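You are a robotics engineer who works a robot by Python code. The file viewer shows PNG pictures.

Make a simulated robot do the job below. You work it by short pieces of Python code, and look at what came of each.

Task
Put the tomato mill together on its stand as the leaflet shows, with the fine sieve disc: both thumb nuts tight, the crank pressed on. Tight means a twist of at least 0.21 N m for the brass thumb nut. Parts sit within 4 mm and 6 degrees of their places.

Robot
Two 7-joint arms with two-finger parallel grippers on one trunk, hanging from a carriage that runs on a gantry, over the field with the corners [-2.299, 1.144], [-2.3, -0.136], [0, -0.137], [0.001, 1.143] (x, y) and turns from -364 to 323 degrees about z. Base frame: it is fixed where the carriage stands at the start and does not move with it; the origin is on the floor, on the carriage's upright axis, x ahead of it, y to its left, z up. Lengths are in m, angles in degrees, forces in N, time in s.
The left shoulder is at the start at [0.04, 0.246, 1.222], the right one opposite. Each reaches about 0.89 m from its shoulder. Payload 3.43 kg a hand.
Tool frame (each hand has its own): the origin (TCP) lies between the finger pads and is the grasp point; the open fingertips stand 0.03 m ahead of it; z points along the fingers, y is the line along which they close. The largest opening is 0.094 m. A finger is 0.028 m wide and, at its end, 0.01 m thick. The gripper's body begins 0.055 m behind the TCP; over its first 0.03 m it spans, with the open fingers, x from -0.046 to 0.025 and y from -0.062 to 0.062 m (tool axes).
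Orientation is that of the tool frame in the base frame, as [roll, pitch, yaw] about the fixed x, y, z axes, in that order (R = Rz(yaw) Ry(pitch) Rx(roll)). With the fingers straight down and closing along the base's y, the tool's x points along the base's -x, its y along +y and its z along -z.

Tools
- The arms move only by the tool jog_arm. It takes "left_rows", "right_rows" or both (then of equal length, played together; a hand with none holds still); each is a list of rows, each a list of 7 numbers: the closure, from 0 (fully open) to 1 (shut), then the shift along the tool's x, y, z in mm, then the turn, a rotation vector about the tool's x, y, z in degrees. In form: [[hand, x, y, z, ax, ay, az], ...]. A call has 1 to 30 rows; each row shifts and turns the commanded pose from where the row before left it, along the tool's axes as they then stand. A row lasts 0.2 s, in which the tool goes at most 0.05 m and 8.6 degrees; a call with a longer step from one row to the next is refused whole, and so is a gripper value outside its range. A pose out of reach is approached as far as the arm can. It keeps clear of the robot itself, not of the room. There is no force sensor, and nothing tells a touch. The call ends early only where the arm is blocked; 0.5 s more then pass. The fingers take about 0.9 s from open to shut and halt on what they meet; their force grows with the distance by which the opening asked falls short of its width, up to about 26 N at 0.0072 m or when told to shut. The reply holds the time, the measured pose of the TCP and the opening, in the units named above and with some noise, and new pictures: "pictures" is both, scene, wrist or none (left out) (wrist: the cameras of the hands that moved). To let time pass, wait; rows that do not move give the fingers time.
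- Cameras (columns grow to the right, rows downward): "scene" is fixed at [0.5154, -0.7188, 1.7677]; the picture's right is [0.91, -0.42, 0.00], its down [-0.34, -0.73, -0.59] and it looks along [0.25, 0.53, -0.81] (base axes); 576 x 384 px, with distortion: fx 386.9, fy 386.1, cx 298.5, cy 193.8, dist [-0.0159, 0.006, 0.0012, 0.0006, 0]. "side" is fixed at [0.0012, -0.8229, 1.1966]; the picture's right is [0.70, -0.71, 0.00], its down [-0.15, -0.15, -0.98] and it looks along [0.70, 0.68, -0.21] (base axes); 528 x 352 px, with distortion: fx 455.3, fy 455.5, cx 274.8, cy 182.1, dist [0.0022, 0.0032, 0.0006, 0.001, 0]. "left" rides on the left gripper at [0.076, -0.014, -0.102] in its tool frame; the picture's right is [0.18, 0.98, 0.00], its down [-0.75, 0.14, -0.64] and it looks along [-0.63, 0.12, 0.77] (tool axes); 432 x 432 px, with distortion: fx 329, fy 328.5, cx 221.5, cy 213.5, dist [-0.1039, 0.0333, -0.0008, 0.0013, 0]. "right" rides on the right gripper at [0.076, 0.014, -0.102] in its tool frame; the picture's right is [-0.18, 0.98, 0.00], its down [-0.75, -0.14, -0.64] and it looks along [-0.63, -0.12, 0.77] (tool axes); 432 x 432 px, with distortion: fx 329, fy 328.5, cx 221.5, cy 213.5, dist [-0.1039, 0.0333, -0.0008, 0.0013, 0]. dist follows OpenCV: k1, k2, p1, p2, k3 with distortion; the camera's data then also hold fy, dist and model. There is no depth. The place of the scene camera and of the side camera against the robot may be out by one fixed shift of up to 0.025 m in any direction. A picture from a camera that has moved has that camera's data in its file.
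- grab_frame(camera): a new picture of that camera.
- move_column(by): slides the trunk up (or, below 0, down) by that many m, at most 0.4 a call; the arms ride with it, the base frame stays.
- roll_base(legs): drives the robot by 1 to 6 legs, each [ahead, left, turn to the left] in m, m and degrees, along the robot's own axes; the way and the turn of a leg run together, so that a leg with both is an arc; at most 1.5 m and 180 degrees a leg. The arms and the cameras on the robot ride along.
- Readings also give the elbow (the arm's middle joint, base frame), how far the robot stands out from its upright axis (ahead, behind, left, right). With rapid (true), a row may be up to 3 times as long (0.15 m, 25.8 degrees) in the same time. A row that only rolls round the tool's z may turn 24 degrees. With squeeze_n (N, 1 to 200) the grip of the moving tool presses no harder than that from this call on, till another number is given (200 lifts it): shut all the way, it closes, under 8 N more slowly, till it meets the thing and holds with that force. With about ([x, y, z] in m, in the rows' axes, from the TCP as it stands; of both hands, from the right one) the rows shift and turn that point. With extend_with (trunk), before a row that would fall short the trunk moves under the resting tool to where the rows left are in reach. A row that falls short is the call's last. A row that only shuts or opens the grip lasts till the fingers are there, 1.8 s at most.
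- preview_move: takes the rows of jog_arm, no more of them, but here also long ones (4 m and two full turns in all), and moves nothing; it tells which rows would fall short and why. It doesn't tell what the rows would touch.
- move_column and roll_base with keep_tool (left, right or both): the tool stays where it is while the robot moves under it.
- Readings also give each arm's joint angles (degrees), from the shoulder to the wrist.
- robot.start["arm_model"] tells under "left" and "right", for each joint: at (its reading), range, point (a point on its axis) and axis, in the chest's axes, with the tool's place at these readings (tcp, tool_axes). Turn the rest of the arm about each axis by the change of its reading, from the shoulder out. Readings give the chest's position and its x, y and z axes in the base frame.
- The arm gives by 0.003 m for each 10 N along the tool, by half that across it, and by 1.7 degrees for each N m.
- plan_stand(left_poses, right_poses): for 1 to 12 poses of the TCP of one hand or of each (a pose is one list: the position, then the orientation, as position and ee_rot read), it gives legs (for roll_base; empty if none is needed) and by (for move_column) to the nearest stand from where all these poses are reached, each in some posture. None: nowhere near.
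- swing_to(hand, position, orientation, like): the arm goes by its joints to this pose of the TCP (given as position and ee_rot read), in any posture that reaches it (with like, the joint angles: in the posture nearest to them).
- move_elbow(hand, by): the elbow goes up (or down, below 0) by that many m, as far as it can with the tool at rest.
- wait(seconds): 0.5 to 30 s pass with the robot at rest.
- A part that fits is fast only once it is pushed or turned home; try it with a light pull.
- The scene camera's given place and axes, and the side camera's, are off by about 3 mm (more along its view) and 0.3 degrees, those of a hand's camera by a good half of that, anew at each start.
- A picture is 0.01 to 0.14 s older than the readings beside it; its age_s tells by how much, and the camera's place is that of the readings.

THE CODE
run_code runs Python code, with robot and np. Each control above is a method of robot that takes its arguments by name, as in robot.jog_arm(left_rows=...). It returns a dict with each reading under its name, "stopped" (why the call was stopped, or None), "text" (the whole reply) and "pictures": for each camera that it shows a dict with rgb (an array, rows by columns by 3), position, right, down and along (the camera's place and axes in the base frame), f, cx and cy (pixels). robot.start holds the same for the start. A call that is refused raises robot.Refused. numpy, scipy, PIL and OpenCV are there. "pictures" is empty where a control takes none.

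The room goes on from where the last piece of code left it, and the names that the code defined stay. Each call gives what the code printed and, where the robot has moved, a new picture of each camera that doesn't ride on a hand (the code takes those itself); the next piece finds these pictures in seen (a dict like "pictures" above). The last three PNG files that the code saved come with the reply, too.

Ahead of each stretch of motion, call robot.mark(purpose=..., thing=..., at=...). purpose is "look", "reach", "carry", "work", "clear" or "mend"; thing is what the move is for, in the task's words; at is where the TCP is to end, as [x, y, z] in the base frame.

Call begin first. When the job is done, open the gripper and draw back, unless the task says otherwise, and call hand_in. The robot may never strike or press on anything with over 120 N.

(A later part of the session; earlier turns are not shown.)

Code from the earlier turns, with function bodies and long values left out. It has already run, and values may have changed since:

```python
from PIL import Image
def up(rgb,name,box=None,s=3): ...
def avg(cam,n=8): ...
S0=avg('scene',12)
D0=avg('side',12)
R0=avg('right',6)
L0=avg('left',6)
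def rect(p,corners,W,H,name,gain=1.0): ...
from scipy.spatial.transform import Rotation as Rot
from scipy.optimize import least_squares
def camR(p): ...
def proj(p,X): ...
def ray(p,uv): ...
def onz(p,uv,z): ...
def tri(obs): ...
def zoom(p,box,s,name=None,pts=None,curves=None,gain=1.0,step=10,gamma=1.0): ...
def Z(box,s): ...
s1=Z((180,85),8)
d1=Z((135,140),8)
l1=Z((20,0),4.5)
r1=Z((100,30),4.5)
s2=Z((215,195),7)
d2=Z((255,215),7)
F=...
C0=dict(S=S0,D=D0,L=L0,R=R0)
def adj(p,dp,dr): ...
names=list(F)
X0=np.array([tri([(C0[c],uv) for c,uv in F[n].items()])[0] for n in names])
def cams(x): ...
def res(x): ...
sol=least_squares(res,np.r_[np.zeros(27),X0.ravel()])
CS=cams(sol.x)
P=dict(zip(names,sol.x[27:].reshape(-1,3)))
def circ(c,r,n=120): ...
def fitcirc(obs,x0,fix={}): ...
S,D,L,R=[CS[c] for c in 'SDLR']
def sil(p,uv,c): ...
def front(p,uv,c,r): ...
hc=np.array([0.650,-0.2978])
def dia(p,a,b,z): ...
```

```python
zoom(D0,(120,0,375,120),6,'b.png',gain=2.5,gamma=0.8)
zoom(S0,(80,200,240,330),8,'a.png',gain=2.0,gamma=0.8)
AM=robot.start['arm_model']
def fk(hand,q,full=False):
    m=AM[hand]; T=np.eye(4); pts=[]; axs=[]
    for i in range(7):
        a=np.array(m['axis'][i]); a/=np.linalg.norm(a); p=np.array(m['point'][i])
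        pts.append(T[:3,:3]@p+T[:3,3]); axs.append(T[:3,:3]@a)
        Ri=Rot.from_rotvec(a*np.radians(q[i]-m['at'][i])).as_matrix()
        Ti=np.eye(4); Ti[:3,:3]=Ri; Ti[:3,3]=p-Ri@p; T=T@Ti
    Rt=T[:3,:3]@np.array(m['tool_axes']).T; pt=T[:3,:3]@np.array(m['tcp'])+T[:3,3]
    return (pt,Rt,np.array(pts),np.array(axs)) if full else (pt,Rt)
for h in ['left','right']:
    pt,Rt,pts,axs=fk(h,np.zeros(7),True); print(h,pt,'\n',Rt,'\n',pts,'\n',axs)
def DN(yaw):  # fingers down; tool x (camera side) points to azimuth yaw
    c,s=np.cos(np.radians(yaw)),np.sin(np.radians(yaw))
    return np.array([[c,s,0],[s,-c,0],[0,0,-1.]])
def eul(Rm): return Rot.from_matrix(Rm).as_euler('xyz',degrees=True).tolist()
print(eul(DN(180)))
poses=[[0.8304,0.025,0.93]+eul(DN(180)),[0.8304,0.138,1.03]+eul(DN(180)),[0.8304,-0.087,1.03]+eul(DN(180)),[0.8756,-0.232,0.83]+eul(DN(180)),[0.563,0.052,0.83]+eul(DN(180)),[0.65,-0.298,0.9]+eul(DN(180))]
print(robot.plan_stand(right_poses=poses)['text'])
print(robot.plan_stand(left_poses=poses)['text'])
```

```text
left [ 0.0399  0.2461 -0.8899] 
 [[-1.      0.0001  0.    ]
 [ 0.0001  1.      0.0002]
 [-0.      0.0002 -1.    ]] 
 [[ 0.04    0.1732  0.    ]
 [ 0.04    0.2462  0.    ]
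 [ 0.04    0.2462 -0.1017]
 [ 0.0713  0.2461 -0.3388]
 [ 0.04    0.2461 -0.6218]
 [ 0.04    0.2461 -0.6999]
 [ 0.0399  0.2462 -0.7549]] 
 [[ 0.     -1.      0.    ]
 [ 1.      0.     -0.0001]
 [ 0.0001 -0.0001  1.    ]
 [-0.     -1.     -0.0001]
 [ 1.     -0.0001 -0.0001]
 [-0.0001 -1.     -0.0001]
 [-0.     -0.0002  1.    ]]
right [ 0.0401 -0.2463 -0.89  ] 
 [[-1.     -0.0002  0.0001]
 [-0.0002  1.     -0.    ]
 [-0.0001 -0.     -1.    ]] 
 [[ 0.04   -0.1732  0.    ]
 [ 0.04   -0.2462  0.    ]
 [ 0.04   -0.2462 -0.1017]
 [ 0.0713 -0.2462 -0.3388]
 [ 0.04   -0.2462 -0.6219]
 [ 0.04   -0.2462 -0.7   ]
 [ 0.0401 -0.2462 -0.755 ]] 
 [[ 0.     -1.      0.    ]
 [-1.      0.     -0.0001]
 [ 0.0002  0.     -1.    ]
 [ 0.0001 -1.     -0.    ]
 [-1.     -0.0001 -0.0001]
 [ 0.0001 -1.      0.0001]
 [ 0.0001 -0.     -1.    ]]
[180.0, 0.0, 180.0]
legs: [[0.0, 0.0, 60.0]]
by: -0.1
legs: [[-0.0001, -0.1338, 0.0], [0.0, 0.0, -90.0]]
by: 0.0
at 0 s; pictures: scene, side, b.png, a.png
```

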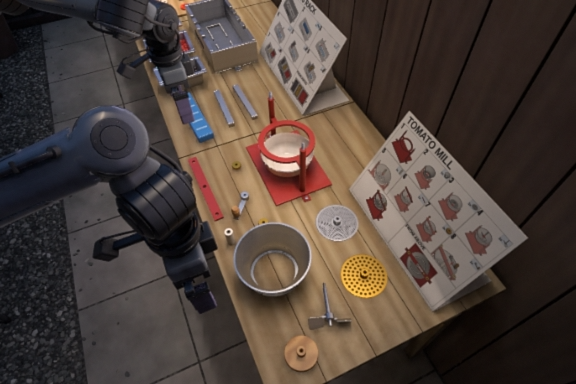

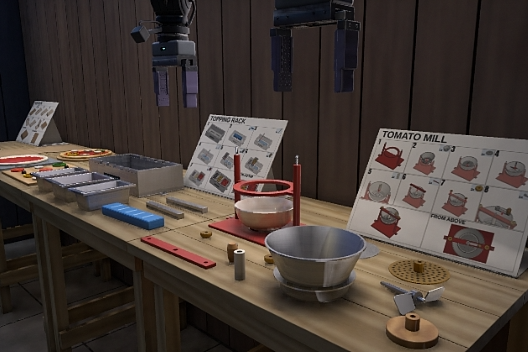

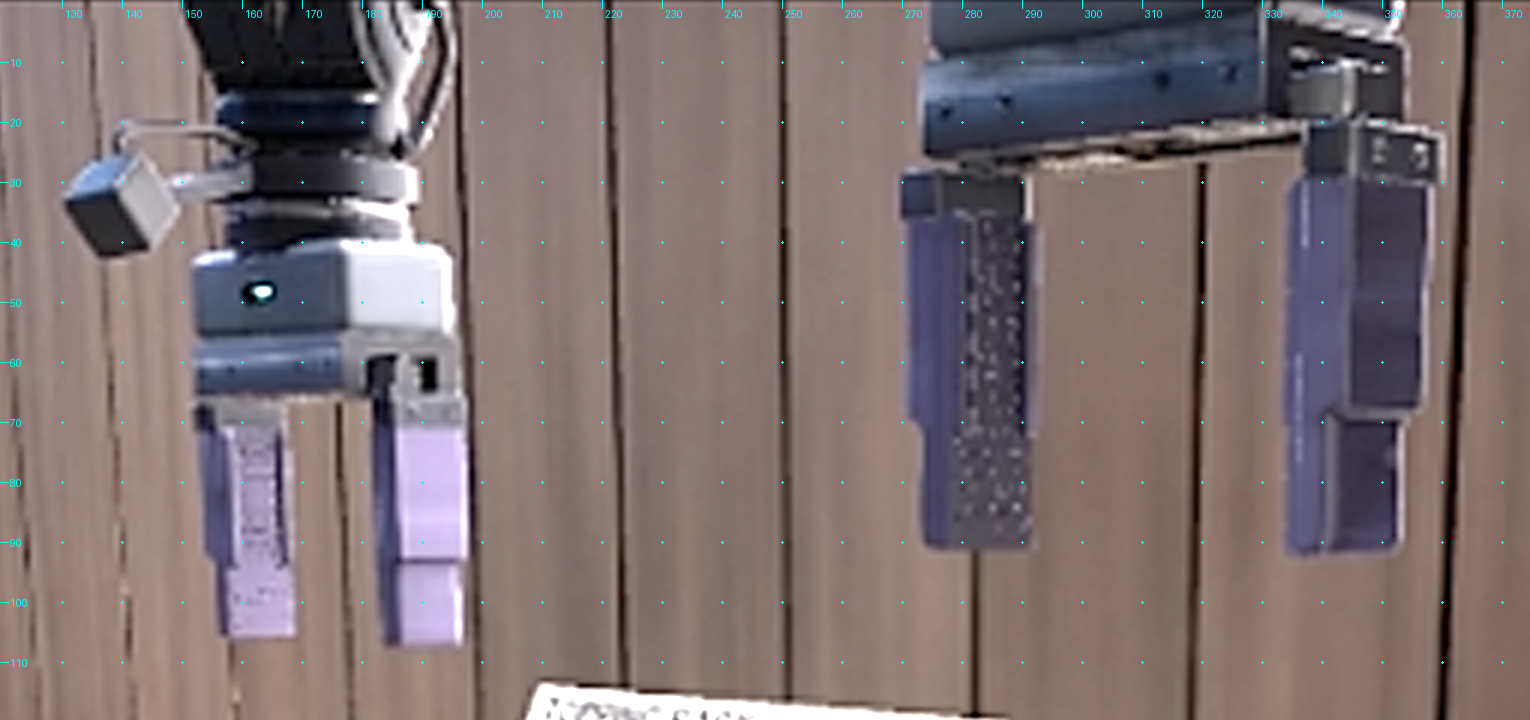

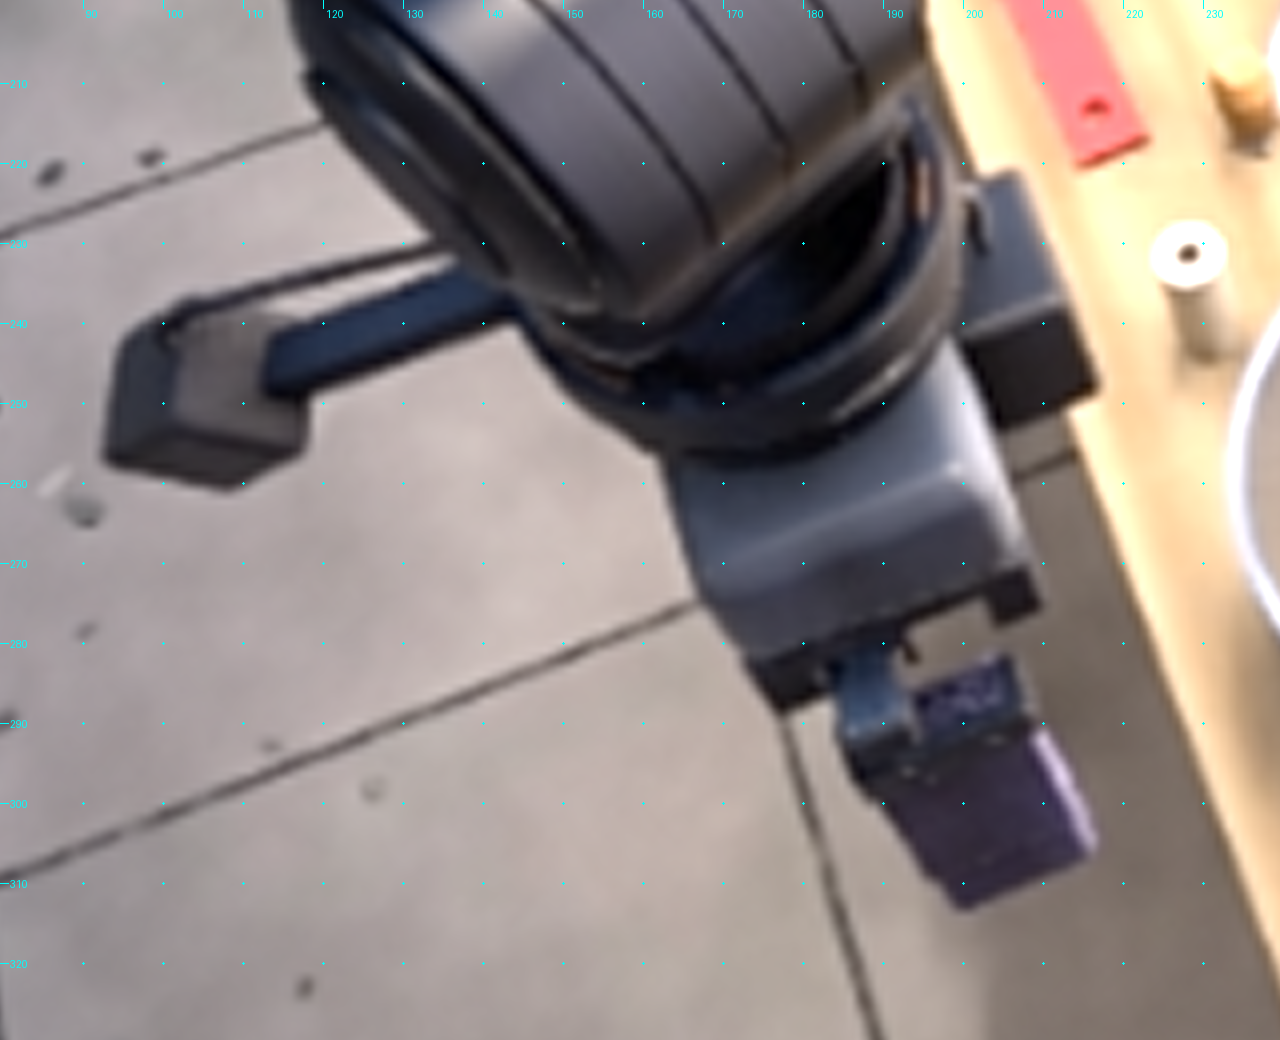

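```python
RNG=np.array(AM['right']['range'])
def chestT(head,y0,zc,x0=0):
    return Rot.from_euler('z',head,degrees=True).as_matrix(),np.array([x0,y0,zc])
def ik(hand,p,Rm,ch,q0,w=0.02,mar=3):
    Rc,pc=ch; pl=Rc.T@(np.array(p)-pc); Rl=Rc.T@Rm
    lo,hi=RNG[:,0]+mar,RNG[:,1]-mar; mid=(lo+hi)/2; half=(hi-lo)/2
    def f(q):
        pt,Rt=fk(hand,q)
        return np.r_[(pt-pl)*1000,Rot.from_matrix(Rt@Rl.T).as_rotvec()*300,w*20*((q-mid)/half)**3]
    def J(q):
        pt,Rt,pts,axs=fk(hand,q,True)
        Jv=np.cross(axs,pt-pts).T*1000*np.pi/180; Jw=axs.T*300*np.pi/180
        return np.vstack([Jv,Jw,np.diag(w*60*((q-mid)/half)**2/half)])
    s=least_squares(f,np.clip(q0,lo+.1,hi-.1),jac=J,bounds=(lo,hi),max_nfev=60)
    return s.x,np.linalg.norm(s.fun[:6])
def RA(axis,deg): 
    a=np.array(axis,float); return Rot.from_rotvec(a/np.linalg.norm(a)*np.radians(deg)).as_matrix()
def TY(Rm,deg): return Rm@RA([0,1,0],deg)
def TX(Rm,deg): return Rm@RA([1,0,0],deg)
def TZ(Rm,deg): return Rm@RA([0,0,1],deg)
print(TY(DN(0),45)[:,2],TY(DN(70.7),-45)[:,2],TX(DN(90),-23.7)[:,2],TX(DN(-90),23.7)[:,2])
q0=np.array(robot.start['right_joint angles'])
poses={
'hopA':([0.565,-0.298,0.88],TX(DN(90),-23.7)),
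'hopB':([0.745,0.025,0.975],TX(DN(90),-23.7)),
'disc':([0.875,-0.232,0.83],DN(180)),
'discB':([0.83,0.025,0.93],DN(180)),
'padA':([0.75,-0.395,0.825],TY(DN(70.7),-42)),
'padB':([0.815,0.025,1.02],TY(DN(0),48)),
'slv':([0.5746,-0.1635,0.865],DN(180)),
'slvB':([0.83,0.025,1.09],DN(180)),
'br':([0.563,0.052,0.828],DN(90)),
'nA':([0.6815,0.0895,0.828],DN(90)),
'nF':([0.83,0.138,1.05],DN(90)),
'nN':([0.83,-0.087,1.03],DN(90))}
import time
t0=time.time()
for head,y0,zc in [(60,0,1.12),(70,0,1.22),(70,-0.13,1.22),(70,-0.13,1.32),(80,-0.13,1.22),(90,-0.13,1.22)]:
    print(head,y0,zc); ch=chestT(head,y0,zc); q=q0
    for n,(p,Rm) in poses.items():
        best=None
        for j7 in (-90,90):
            qq=np.array([0,100,20,70,-60,30,j7]); q,e=ik('right',p,Rm,ch,qq)
            if best is None or e<best[1]-0.1: best=(q,e)
        print('  ',n,np.round(best[0]),round(best[1],1))
print(time.time()-t0)
```

```text
[ 0.7071  0.     -0.7071] [-0.2337 -0.6674 -0.7071] [ 0.4019 -0.     -0.9157] [ 0.4019  0.     -0.9157]
60 0 1.12
   hopA [  88.  144.  -87.  125.  -81.  -13. -139.] 63.0
   hopB [   0.  125.  -17.  107.  -59.    6. -100.] 0.0
   disc [ -59.  113.  -49.   40.   38.   56. -161.] 0.0
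   discB [ -43.  144.  -38.   70.    8.   56. -163.] 0.0
   padA [ -43.  109.  -35.   57.  -65.   29. -127.] 0.0
   padB [  4. 121. -16. 106. -58. -20. -15.] 0.0
   slv [ 46. 132. -73. 128. -59.  11. 153.] 0.0
   slvB [ -41.  144.  -54.   46.   68.   73. -114.] 0.0
   br [-14. 117. -11. 124. -54.   8. -82.] 0.0
   nA [-35. 121.   4.  97. -51.  20. -94.] 0.0
   nF [ -51.  144.    3.   41.  -71.   65. -127.] 15.7
   nN [ -22.  135.  -33.   65.  -47.   61. -124.] 0.0
70 0 1.22
   hopA [   1.  121. -127.  122.   45.  -15. -130.] 0.0
   hopB [  24.  120.  -53.  111.  -52.   -6. -103.] 0.0
   disc [-63.  94. -24.  36.  -5.  55. 160.] 1.4
   discB [ -48.  133.  -50.   73.   21.   43. -158.] 0.0
   padA [   4.   87.  -83.   40.  -62.   26. -131.] 0.0
   padB [ 49. 114. -66. 110. -54. -35. -24.] 0.0
   slv [  39.  132. -100.  123.  -31.    4.  150.] 0.0
   slvB [ -35.  144.  -67.   72.   38.   56. -147.] 0.0
   br [  5. 107. -49. 121. -45.  -5. -89.] 0.0
   nA [ -17.  100.  -18.   95.  -54.    6. -103.] 0.0
   nF [ -37.  131.  -15.   62.  -47.   54. -106.] 0.0
   nN [   2.  121.  -51.   70.  -52.   45. -129.] 0.0
70 -0.13 1.22
   hopA [ -11.  128.  -97.  136.   28.  -27. -120.] 0.0
   hopB [-17. 119. -11. 102. -55.  -3. -90.] 0.0
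   disc [  67.   78. -117.   25.  -59.   40.  120.] 0.0
   discB [ -56.  137.  -31.   64.    9.   50. -154.] 0.0
   padA [  42.   87.  -96.   48.  -81.    7. -129.] 0.0
   padB [-17. 115.  -9. 100. -57. -28.  -3.] 0.0
   slv [ 50. 118. -87. 125. -53.  -3. 166.] 0.0
   slvB [ -38.  144.  -41.   66.    7.   64. -156.] 0.0
   br [ 72.  81. -93. 107. -71.  -9. -85.] 0.0
   nA [  76.   72.  -94.   77.  -72.   -0. -105.] 0.0
   nF [-57. 142. -15.  47. -17.  68. -76.] 0.0
   nN [ -21.  125.  -29.   70.  -47.   48. -113.] 0.0
70 -0.13 1.32
   hopA [ -16.  110.  -88.  124.   26.  -36. -118.] 0.0
   hopB [  24.   84.  -35.   92.  -73.  -29. -108.] 0.0
   disc [  40.   67. -124.   15.  -15.   56.  160.] 0.0
   discB [  77.   58. -108.   25.  -71.   23.  132.] 0.0
   padA [  37.   66. -124.   27.  -62.   35. -119.] 0.0
   padB [ 10.  86. -23.  93. -58. -50. -25.] 0.0
   slv [ -61.  133.  -41.  116.   18.   -5. -169.] 0.0
   slvB [ -49.  140.  -38.   66.   13.   54. -151.] 0.0
   br [ 39.  73. -69.  95. -63. -16. -94.] 0.0
   nA [  54.   64.  -78.   64.  -64.   -4. -113.] 0.0
   nF [  52.   35.   28.   45.  -12. -105.  128.] 0.0
   nN [ -32.  115.  -20.   68.  -44.   39. -113.] 0.0
80 -0.13 1.22
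   hopA [  -1.  123. -122.  133.   40.  -24. -124.] 0.0
   hopB [ 16. 119. -46. 106. -55.  -5. -93.] 0.0
   disc [ -42.   97.  -64.   45.   25.   48. -168.] 0.0
   discB [ -47.  130.  -50.   69.   19.   46. -151.] 0.0
   padA [ -17.   95.  -73.   60.  -51.   32. -109.] 0.0
   padB [ 29. 114. -52. 105. -58. -33.  -9.] 0.0
   slv [  49.  131. -100.  126.  -41.   -1.  162.] 0.0
   slvB [ -34.  140.  -66.   68.   35.   59. -140.] 0.0
   br [ -5. 105. -34. 115. -48.  -2. -79.] 0.0
   nA [  17.   88.  -38.   85.  -69.   -0. -104.] 0.0
   nF [-43. 131. -19.  53. -39.  61. -95.] 0.0
   nN [   9.  119.  -52.   69.  -60.   41. -125.] 0.0
90 -0.13 1.22
   hopA [ -19.  104. -131.  126.   70.  -27. -120.] 0.0
   hopB [ 37. 127. -73. 109. -51.  -5. -97.] 0.0
   disc [ -59.   74.  -58.   15.   52.   53. -143.] 0.0
   discB [ -40.  122.  -71.   69.   32.   43. -146.] 0.0
   padA [ -23.   92. -100.   63.  -10.   42.  -81.] 0.0
   padB [ 44. 127. -76. 108. -50. -31. -11.] 0.0
   slv [  13.  131. -109.  126.    2.    4.  168.] 0.0
   slvB [ -25.  134.  -85.   69.   42.   57. -140.] 0.0
   br [  8. 116. -65. 120. -30.  -0. -78.] 0.0
   nA [  6. 109. -58.  95. -37.  15. -89.] 0.0
   nF [ -23.  123.  -39.   58.  -43.   58. -101.] 0.0
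   nN [  34.  123.  -77.   68.  -65.   39. -133.] 0.0
7.482357025146484
at 0 s; pictures: none, as the robot has not moved
```

```python
q=q0.copy()
print('keep at start pose')
for head,y0 in [(0,0),(0,-0.08),(20,-0.08),(40,-0.08),(60,-0.08),(72,-0.08)]:
    q,e=ik('right',[0.4846,-0.421,1.2056],DN(180),chestT(head,y0,1.2226),q); print(head,y0,np.round(q),round(e,1))
ch=chestT(72,-0.08,1.2226)
for n,(p,Rm) in dict(pre=([0.53,-0.298,0.95],TX(DN(-90),23.7)),g=([0.5607,-0.298,0.883],TX(DN(-90),23.7)),up=([0.58,-0.25,1.1],TX(DN(-90),23.7)),ov=([0.741,0.025,1.1],TX(DN(-90),23.7)),pl=([0.741,0.025,0.979],TX(DN(-90),23.7))).items():
    q,e=ik('right',p,Rm,ch,q); print(n,np.round(q),round(e,1))
q=q0.copy(); ch=chestT(0,0,1.2226)
for n,(p,Rm) in dict(pre=([0.53,-0.298,0.95],TX(DN(-90),23.7)),g=([0.5607,-0.298,0.883],TX(DN(-90),23.7)),up=([0.58,-0.25,1.1],TX(DN(-90),23.7)),ov=([0.741,0.025,1.1],TX(DN(-90),23.7)),pl=([0.741,0.025,0.979],TX(DN(-90),23.7))).items():
    q,e=ik('right',p,Rm,ch,q); print('h0',n,np.round(q),round(e,1))

from scipy.spatial.transform import Slerp
from scipy.ndimage import gaussian_filter1d
# camera mount (nominal) for the right hand
Rt0=fk('right',AM['right']['at'])[1]
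RC=camR(R0)@Rt0      # rows: camera axes in tool frame
print(RC, Rt0.T@(R0['position']-(np.array(AM['right']['tcp'])+np.array([0,0,1.2226]))))
Lt0=fk('left',AM['left']['at'])[1]; print(camR(L0)@Lt0, Lt0.T@(L0['position']-(np.array(AM['left']['tcp'])+np.array([0,0,1.2226]))))
def make_path(p0,R0_,g0,wps,v=0.04,w=7.5,blend=0.25,nmin=2):
    """wps: list of (p,R,grip or None). One flowing path through them, eased at both ends."""
    ps=[np.array(p0,float)]+[np.array(x[0],float) for x in wps]; Rs=[R0_]+[x[1] for x in wps]
    gs=[g0]
    for x in wps: gs.append(gs[-1] if len(x)<3 or x[2] is None else x[2])
    c=[0]
    for i in range(1,len(ps)):
        vi=wps[i-1][3] if len(wps[i-1])>3 else v
        c.append(c[-1]+max(np.linalg.norm(ps[i]-ps[i-1])/vi,np.degrees(Rot.from_matrix(Rs[i-1].T@Rs[i]).magnitude())/w,1e-3))
    c=np.array(c); N=600; s=np.linspace(0,c[-1],N)
    Pp=np.array([np.interp(s,c,[p[k] for p in ps]) for k in range(3)]).T
    Q=Slerp(c,Rot.from_matrix(Rs))(s).as_quat()
    for i in range(1,N):
        if Q[i]@Q[i-1]<0: Q[i]*=-1
    if len(wps)>1 and blend>0:
        sig=min(blend*np.diff(c).min(),1.0)/c[-1]*N; k=min(int(4*sig)+1,N-1)
        def sm(A):
            B=np.vstack([2*A[0]-A[k:0:-1],A,2*A[-1]-A[-2:-k-2:-1]]); return gaussian_filter1d(B,sig,axis=0)[k:k+N]
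        Pp=sm(Pp); Q=sm(Q)
    ta=min(2.0,c[-1]); n=max(nmin,int(np.ceil(c[-1]+ta))); ta=min(ta,n/2)
    t=np.arange(1,n+1.); vm=1/(n-ta)
    u=np.where(t<ta,vm*t*t/(2*ta),np.where(t>n-ta,1-vm*(n-t)**2/(2*ta),vm*(t-ta/2)))*c[-1]
    out=[]
    for x in u:
        p=np.array([np.interp(x,s,Pp[:,k]) for k in range(3)]); qq=np.array([np.interp(x,s,Q[:,k]) for k in range(4)])
        out.append((p,Rot.from_quat(qq).as_matrix(),float(np.interp(x,c,gs))))
    out[-1]=(ps[-1],Rs[-1],gs[-1])
    return out
def to_rows(p,Rm,path):
    rows=[]
    for p2,R2,g in path:
        rows.append([float(np.clip(g,0,1))]+(Rm.T@(p2-p)*1000).tolist()+Rot.from_matrix(Rm.T@R2).as_rotvec(degrees=True).tolist()); p,Rm=p2,R2
    return rows
def G(op): return 1-op/0.094
rows=to_rows(np.array([0.4846,-0.421,1.2056]),DN(180),make_path([0.4846,-0.421,1.2056],DN(180),0,[([0.52,-0.298,0.975],TX(DN(-90),23.7),G(0.04))]))
print(np.round(rows,1)); print(robot.preview_move(right_rows=rows)['text'])
```

```text
keep at start pose
0 0 [-24. 144.  23.  88. -77.  48. 117.] 0.0
0 -0.08 [-29. 144.  37.  94. -81.  45. 129.] 0.0
20 -0.08 [  8. 140.  -5. 112. -72.  48. 134.] 0.0
40 -0.08 [ 39. 144. -37. 118. -81.  42. 127.] 29.1
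60 -0.08 [  -1.  144. -100.   73.  -81.   96.   59.] 145.0
72 -0.08 [   6.  144. -128.   73.  -81.  104.   45.] 128.5
pre [ -17.  132. -119.  141.   52.  -16.   48.] 0.0
g [ -20.  121. -107.  131.   48.  -24.   55.] 0.0
up [ -50.  144. -122.  137.   81.    4.   68.] 29.5
ov [-59. 144. -87.  54.  81.  28. 158.] 142.5
pl [ -4. 126. -34. 109. -43.  -1.  91.] 0.0
h0 pre [-54. 135.  35. 113. -44.  -8.  60.] 0.0
h0 g [-63. 143.  30. 104. -32.  -9.  60.] 0.0
h0 up [-46. 143.  49. 103. -59.   9.  62.] 0.0
h0 ov [-63. 144.  69.  98. -48.  -2.  61.] 212.8
h0 pl [-63. 144.  57. 102. -38.  -4.  63.] 233.9
[[-0.1841  0.9829 -0.0004]
 [-0.7537 -0.1414 -0.6419]
 [-0.6309 -0.1179  0.7668]] [ 0.0755  0.0142 -0.1018]
[[ 0.183   0.9831 -0.0003]
 [-0.7536  0.1401 -0.6422]
 [-0.6313  0.1178  0.7665]] [ 0.0758 -0.0139 -0.1021]
[[ 0.  -0.7  2.4  4.4  0.4 -0.4 -1.7]
 [ 0.  -2.2  7.1 13.3  1.1 -1.1 -5.1]
 [ 0.1 -3.4  9.5 17.6  1.4 -1.4 -6.8]
 [ 0.1 -4.1  9.5 17.4  1.4 -1.4 -6.8]
 [ 0.2 -4.8  9.4 17.3  1.4 -1.4 -6.8]
 [ 0.2 -5.5  9.2 17.2  1.4 -1.4 -6.8]
 [ 0.3 -6.1  9.  17.1  1.4 -1.4 -6.8]
 [ 0.3 -6.8  8.6 17.1  1.4 -1.4 -6.8]
 [ 0.4 -7.3  8.2 17.   1.4 -1.4 -6.8]
 [ 0.4 -7.9  7.7 17.   1.4 -1.4 -6.8]
 [ 0.4 -8.3  7.2 17.   1.4 -1.4 -6.8]
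 [ 0.5 -8.7  6.6 17.1  1.4 -1.4 -6.8]
 [ 0.5 -9.1  6.  17.1  1.4 -1.4 -6.8]
 [ 0.6 -7.   4.  12.9  1.1 -1.1 -5.1]
 [ 0.6 -2.4  1.2  4.3  0.4 -0.4 -1.7]]
every row is in reach
at 0 s; pictures: scene, side
```

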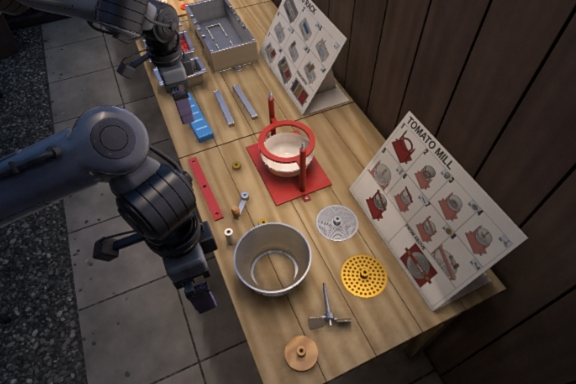

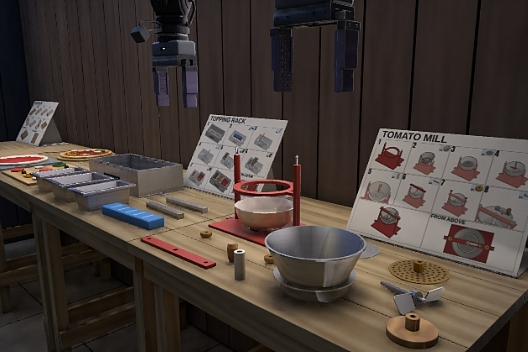

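```python
RC=camR(dict(right=[-0.1829,0.9831,0.0],down=[-0.7533,-0.1401,-0.6425],along=[-0.6317,-0.1175,0.7662]))
PC=np.array([0.076,0.0141,-0.102])
def tcp(p):
    Rt=camR(p).T@RC; return p['position']-Rt@PC,Rt
cp,cR=tcp(R0); cR=DN(180); cg=0.0
LOG=[]; PIC={}
def state(r=None,n=4,name=None):
    p=avg('right',n); pt,Rt=tcp(p); p['tcp']=pt; p['Rt']=Rt
    s='tcp %s err mm %s rot err %s'%(pt,np.round((pt-cp)*1000,1),np.round(Rot.from_matrix(Rt@cR.T).as_rotvec(degrees=True),2))
    if r is not None:
        s+=' | t %s read %s open %.4f q %s stopped %s chest %s'%(r['t'],r['right_position'],r['right_opening'],r['right_joint angles'],r['stopped'],r['chest position']); p['open']=r['right_opening']; LOG.append((r['right_position'],r['right_ee_rot'],pt,Rt))
    print(s)
    if name: PIC[name]=p
    return p
def run(path,check=True,**kw):
    global cp,cR,cg
    r=None
    for i in range(0,len(path),30):
        seg=path[i:i+30]; rows=to_rows(cp,cR,seg)
        if check:
            t=robot.preview_move(right_rows=rows)['text']
            if 'every row is in reach' not in t: print('PREVIEW:',t); raise RuntimeError('not in reach')
        r=robot.jog_arm(right_rows=rows,**kw)
        cp,cR,cg=seg[-1][0].copy(),seg[-1][1].copy(),seg[-1][2]
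        if r['stopped']: print('STOPPED',r['text']); raise RuntimeError('stopped')
    return r
def go(wps,v=0.04,w=7.5,blend=0.25,extra=[],**kw):
    return run(make_path(cp,cR,cg,wps,v,w,blend)+extra,**kw)
def grip(g,n=1,**kw):
    return run([(cp,cR,g)]*n,check=False,**kw)
def mark(purpose,thing,at): robot.mark(purpose=purpose,thing=thing,at=[float(x) for x in at])
Rh=TX(DN(-90),23.7); gh=np.array([0.5607,-0.2978,0.883])
mark('reach','hopper',gh)
r=go([(gh-0.13*Rh[:,2]+[0.005,-0.01,0],Rh,G(0.045)),(gh-0.065*Rh[:,2],Rh,G(0.04))])
print(r['text'])
p=state(r,name='hop_pre')
cur=[proj(p,circ([0.650,-0.2978,0.8927],0.0946)),proj(p,circ([0.650,-0.2978,0.7995],0.0557))]
cur=[c[(np.abs(c-216)<330).all(1)] for c in cur]
zoom(p,(0,0,432,300),3,'a.png',pts=np.vstack(cur)[::4],step=20)
```

```text
t: 3.7
left_position: [0.5706, 0.0321, 1.1663]
left_ee_rot: [180.0, 0.0, -180.0]
left_opening: 0.0939
left_joint angles: [126.2, -3.8, -121.9, 57.7, -83.6, 48.0, 143.6]
left_elbow: [0.3211, 0.1957, 1.4071]
right_position: [0.5357, -0.2978, 0.9427]
right_ee_rot: [-156.2, -0.1, -90.1]
right_opening: 0.04
right_joint angles: [-52.4, 139.8, 29.0, 112.5, -37.9, -7.4, 62.8]
right_elbow: [0.2683, -0.4524, 1.3608]
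right joints allow a turn about the tool's z of: [110.0, -230.0]
trunk travel left (down, up): [-0.375, 0.406]
robot x, y, heading: [-0.0004, 0.0015, -0.1]
stands out: [0.625, 0.094, 0.311, 0.537]
chest position: [-0.0003, -0.001, 1.2226]
chest axes: [[1.0, 0.0, 0.0], [0.0, 1.0, 0.0], [0.0, 0.0, 1.0]]
tcp [ 0.535  -0.2995  0.942 ] err mm [ 0.4 -1.7 -0.5] rot err [-0.22  0.02 -0.15] | t 3.7 read [0.5357, -0.2978, 0.9427] open 0.0400 q [-52.4, 139.8, 29.0, 112.5, -37.9, -7.4, 62.8] stopped None chest [-0.0003, -0.001, 1.2226]
at 4 s; pictures: scene, side, a.png
```

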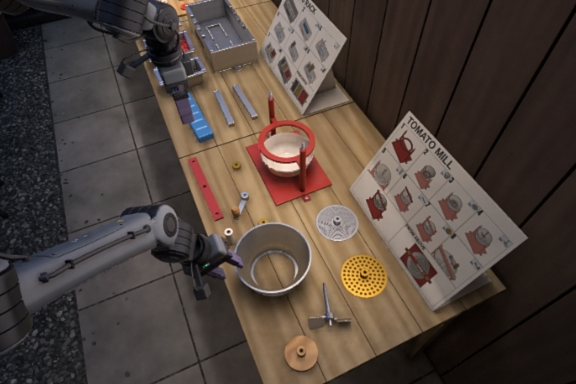

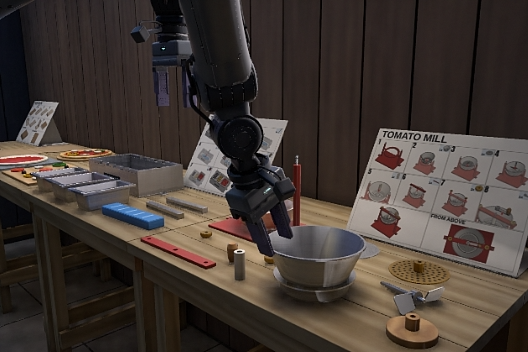

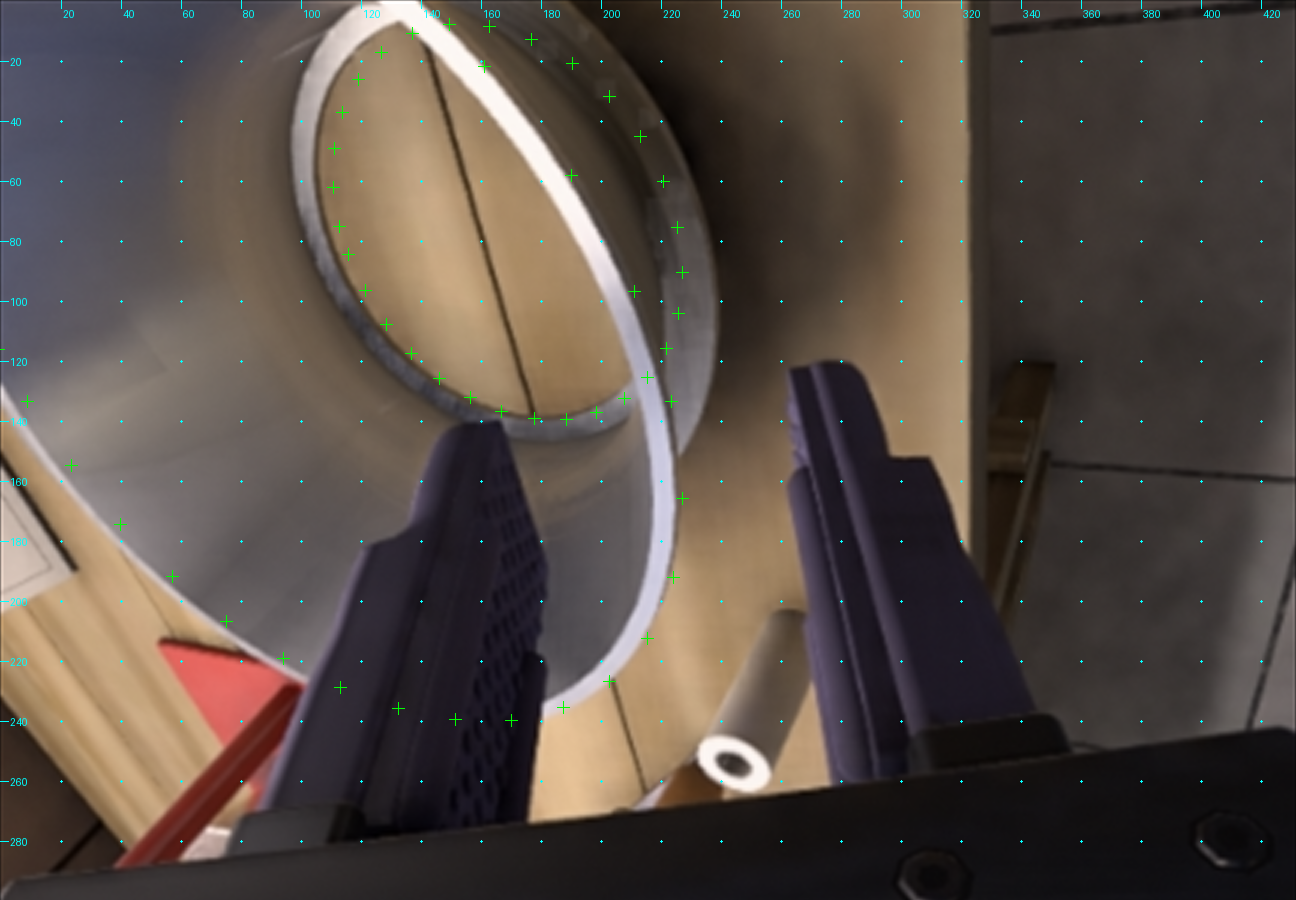

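```python
def toolcam(p):
    q=dict(p); q['position']=PC.copy(); q['right'],q['down'],q['along']=RC; return q
def fing(op):
    out=[]
    for s in (-1,1):
        y=s*op/2; out.append(np.array([[0.014,y,-0.045],[0.014,y,0.03],[-0.014,y,0.03],[-0.014,y,-0.045]]))
        out.append(np.array([[0.014,y,0.03],[0.014,y+s*0.01,0.03],[0.014,y+s*0.01,0.0]]))
    return out
def dens(c,n=10): return np.vstack([np.linspace(c[i],c[i+1],n) for i in range(len(c)-1)])
p=PIC['hop_pre']
zoom(p,(100,100,350,290),6,'a.png',curves=[proj(toolcam(p),dens(c)) for c in fing(0.04)],gain=2.2)
zoom(R0,(40,90,432,300),4,'b.png',curves=[proj(toolcam(p),dens(c)) for c in fing(0.094)],gain=2.2)
print(proj(p,P['sleeve']))
```

```text
[[248.2898 255.0627]]
at 4 s; pictures: a.png, b.png
```

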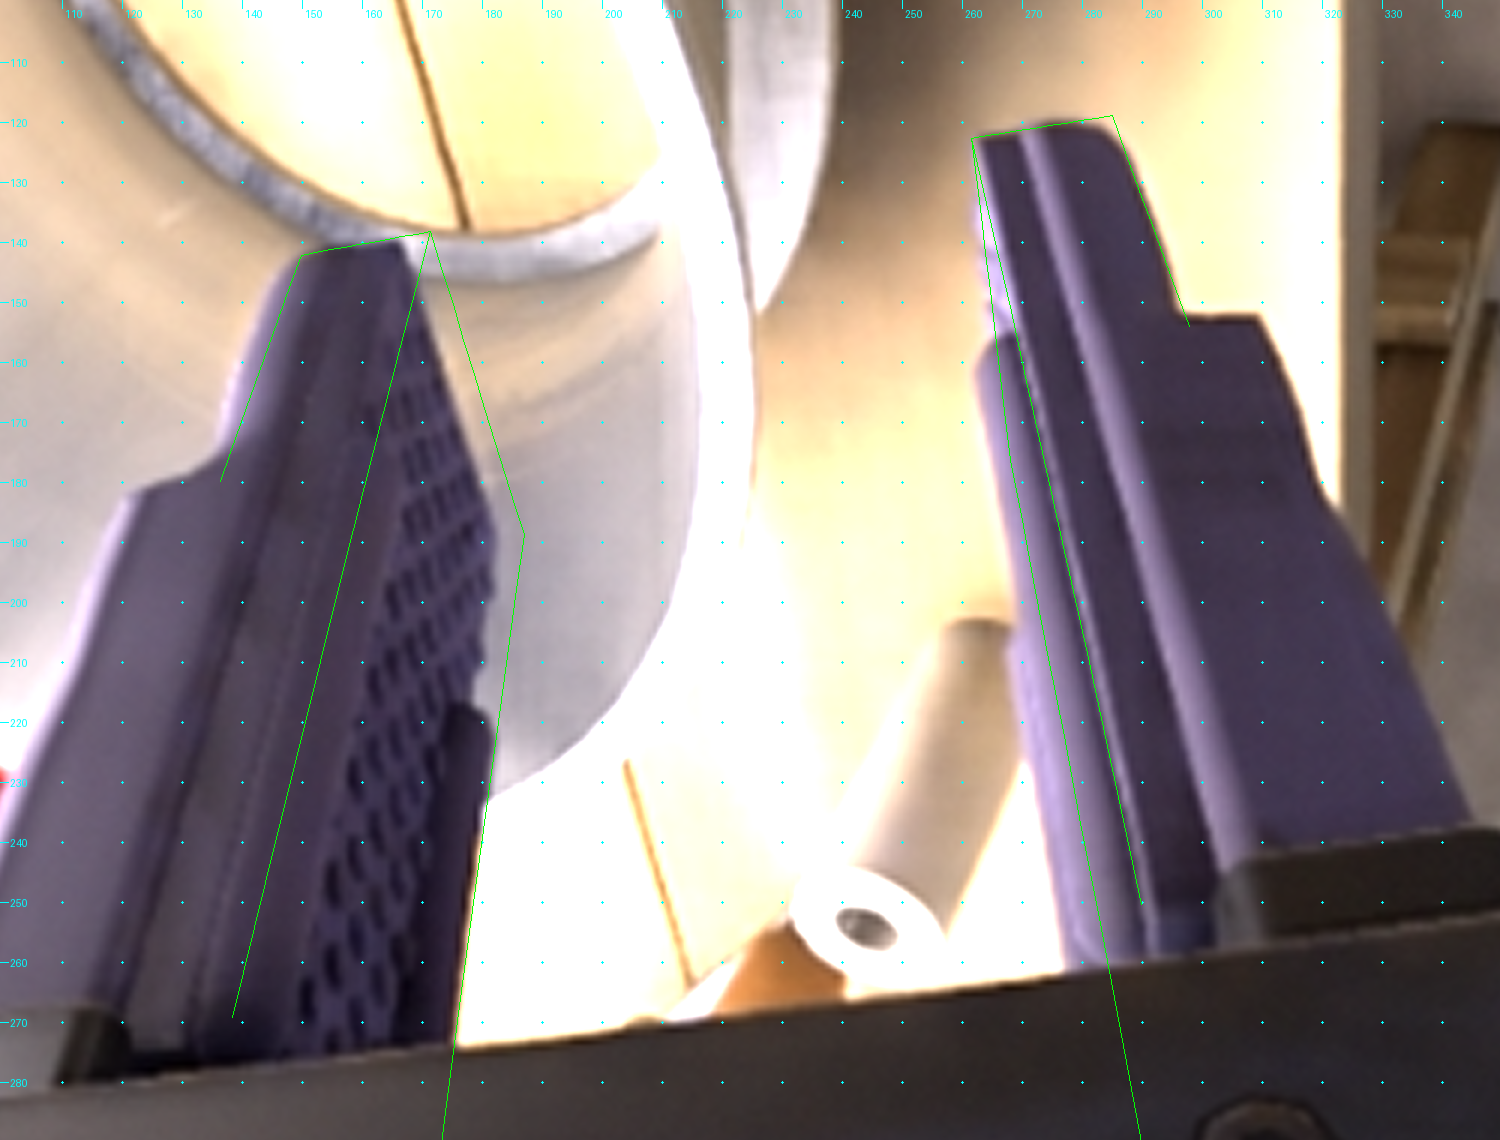

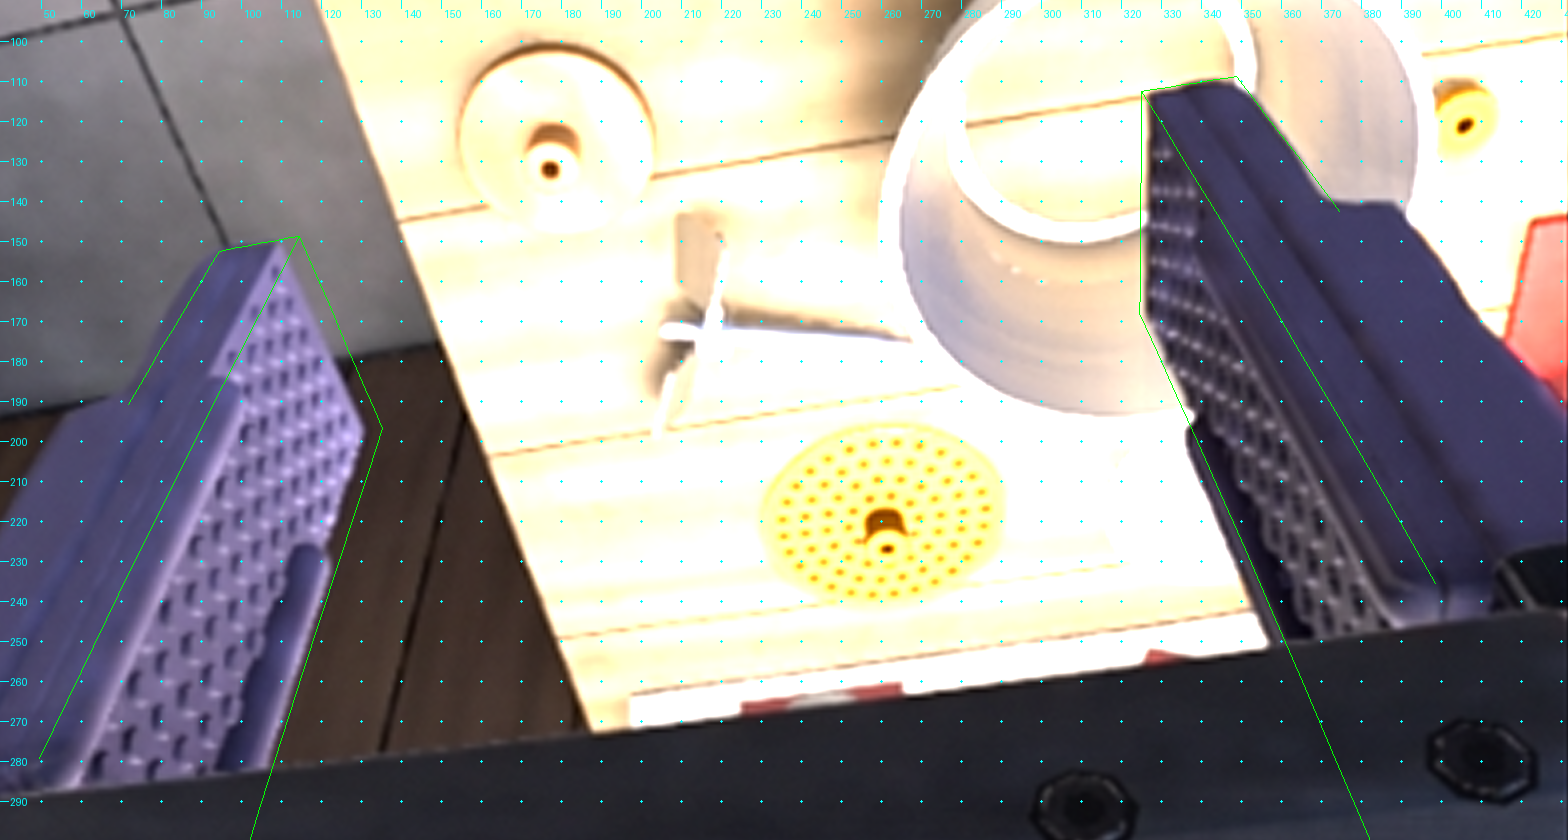

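```python
gh=np.array([0.562,-0.297,0.883])
mark('reach','hopper',gh)
r=go([(gh,Rh,G(0.03))],v=0.025,extra=[(gh,Rh,1.0)])
p=state(r,name='hop_grip')
zoom(p,(0,0,432,300),3,'a.png',step=20)
d=avg('side',4); zoom(d,(220,170,380,320),7,'b.png',gain=1.5)
```

```text
tcp [ 0.5617 -0.2979  0.8837] err mm [-0.3 -0.9  0.7] rot err [-0.14 -0.08 -0.31] | t 6.0 read [0.5634, -0.2975, 0.8839] open 0.0077 q [-63.0, 143.7, 29.5, 103.2, -32.0, -8.8, 60.7] stopped None chest [-0.0002, -0.001, 1.2226]
at 6 s; pictures: scene, side, a.png, b.png
```

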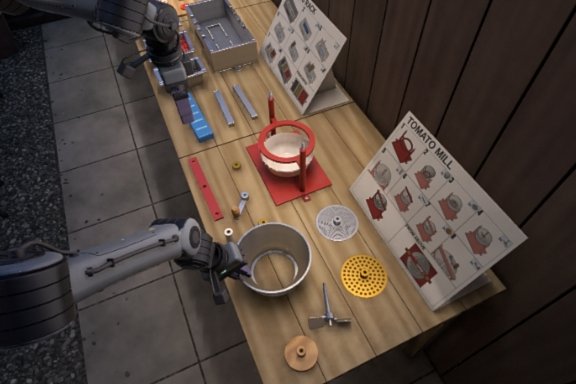

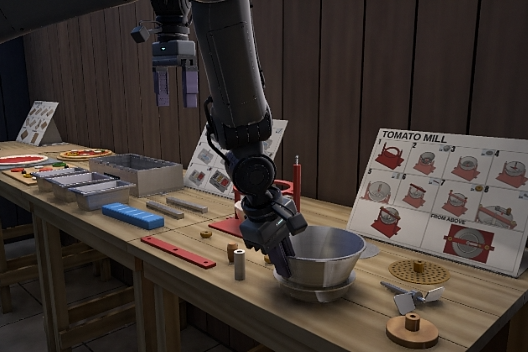

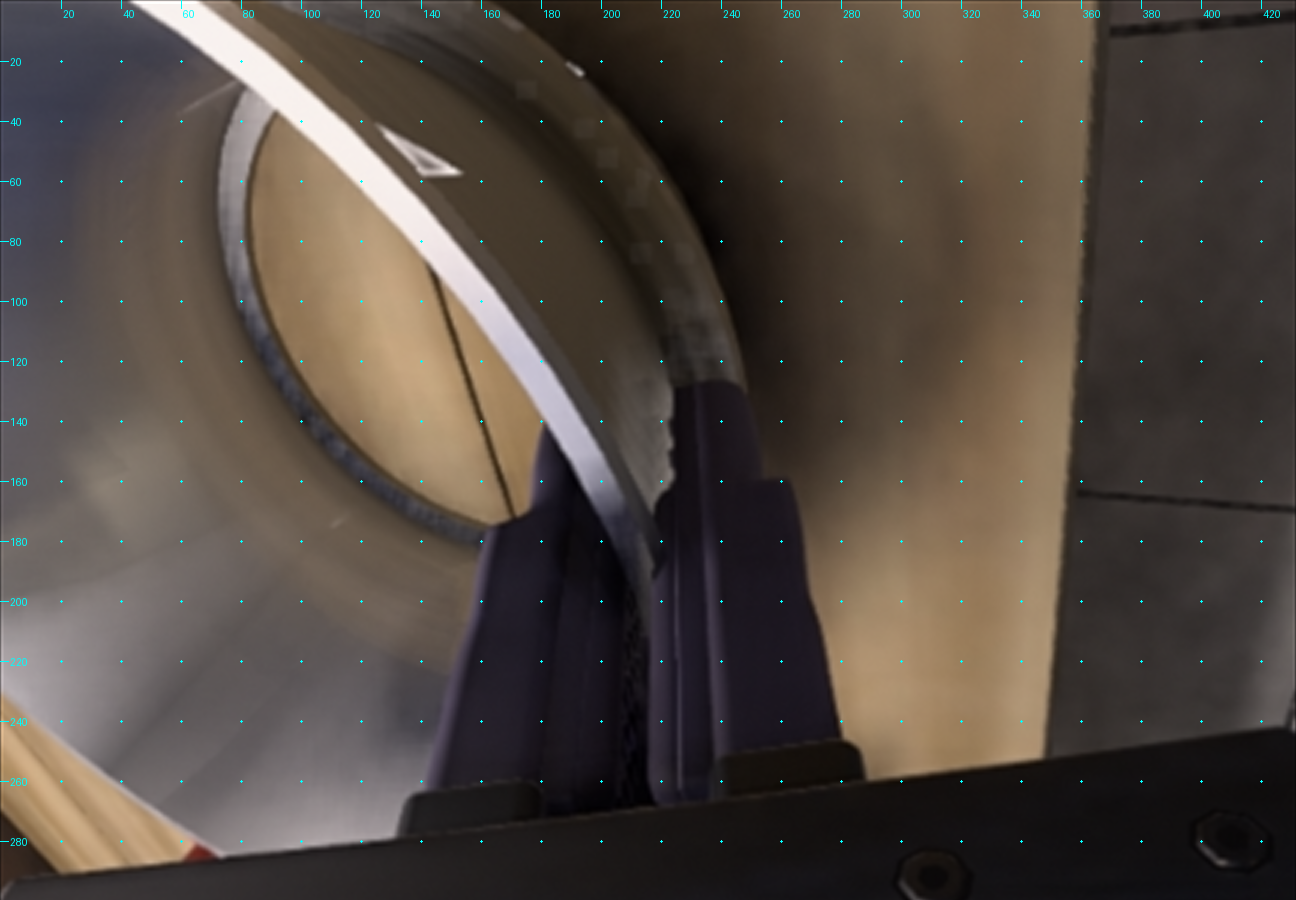

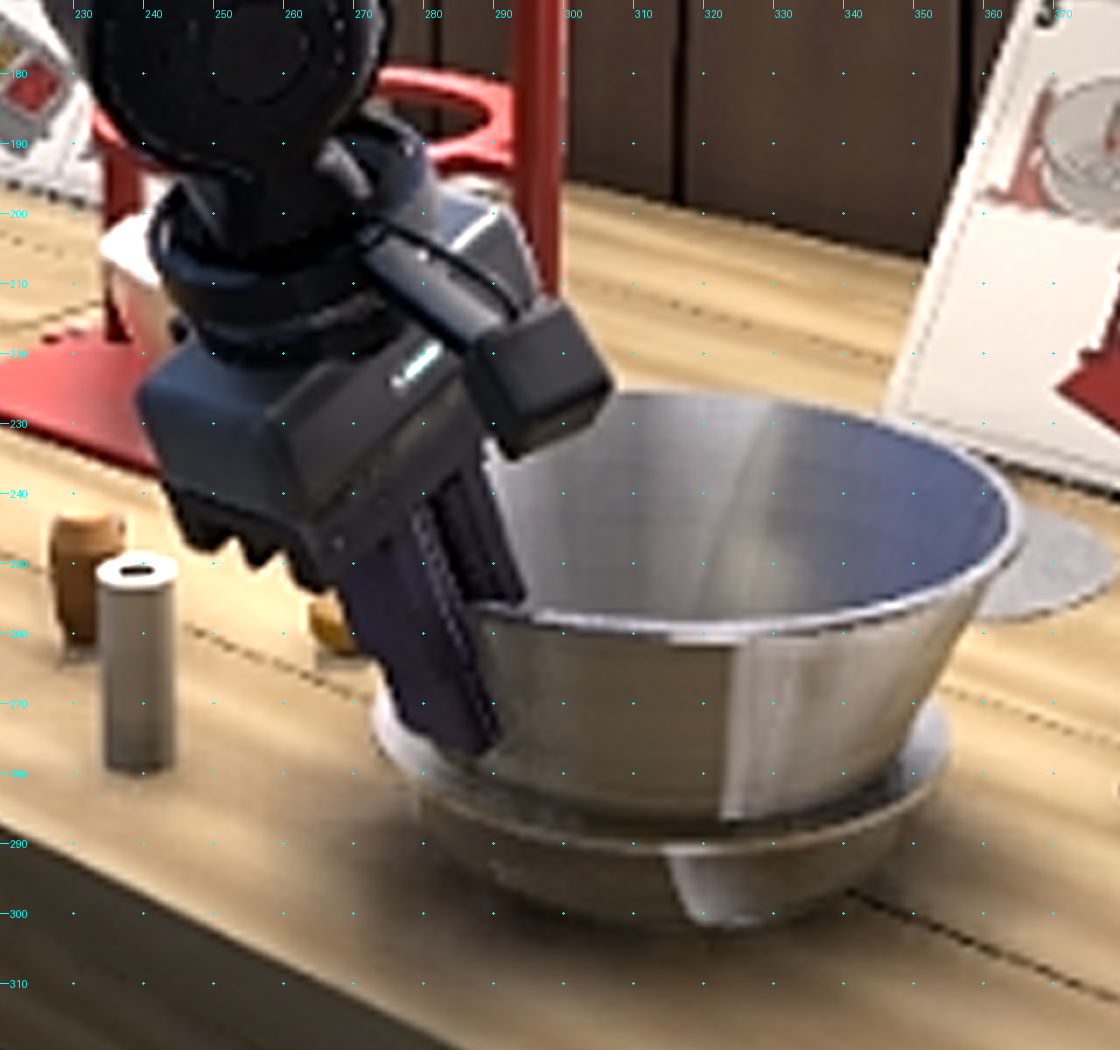

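```python
mark('carry','hopper',[0.745,-0.005,0.979])
r=go([(gh+[0,0,0.18],Rh,1.0)],v=0.035)
p=state(r,name='hop_lift')
a=zoom(p,(0,0,432,300),3,None,step=20); b=zoom(PIC['hop_grip'],(0,0,432,300),3,None,step=20)
Image.blend(a,b,0.5).save('a.png')
def fixed(cam,n=4):
    p=avg(cam,n); c=CS['S' if cam=='scene' else 'D']
    for k in ('position','right','down','along'): p[k]=c[k]
    return p
d=fixed('side'); hc=np.array([0.651,-0.2978])
zoom(d,(220,70,400,240),7,'b.png',gain=1.5,curves=[proj(d,circ([*hc,z+0.18],rr)) for z,rr in [(0.8927,0.0946),(0.826,0.08),(0.7965,0.066)]])
```

```text
tcp [ 0.56   -0.2999  1.0628] err mm [-2.  -2.9 -0.2] rot err [ 0.03  0.46 -0.26] | t 8.0 read [0.5608, -0.2981, 1.0635] open 0.0075 q [-41.3, 138.6, 36.3, 108.3, -50.4, 7.4, 60.6] stopped None chest [-0.0005, -0.0009, 1.2221]
at 8 s; pictures: scene, side, a.png, b.png
```

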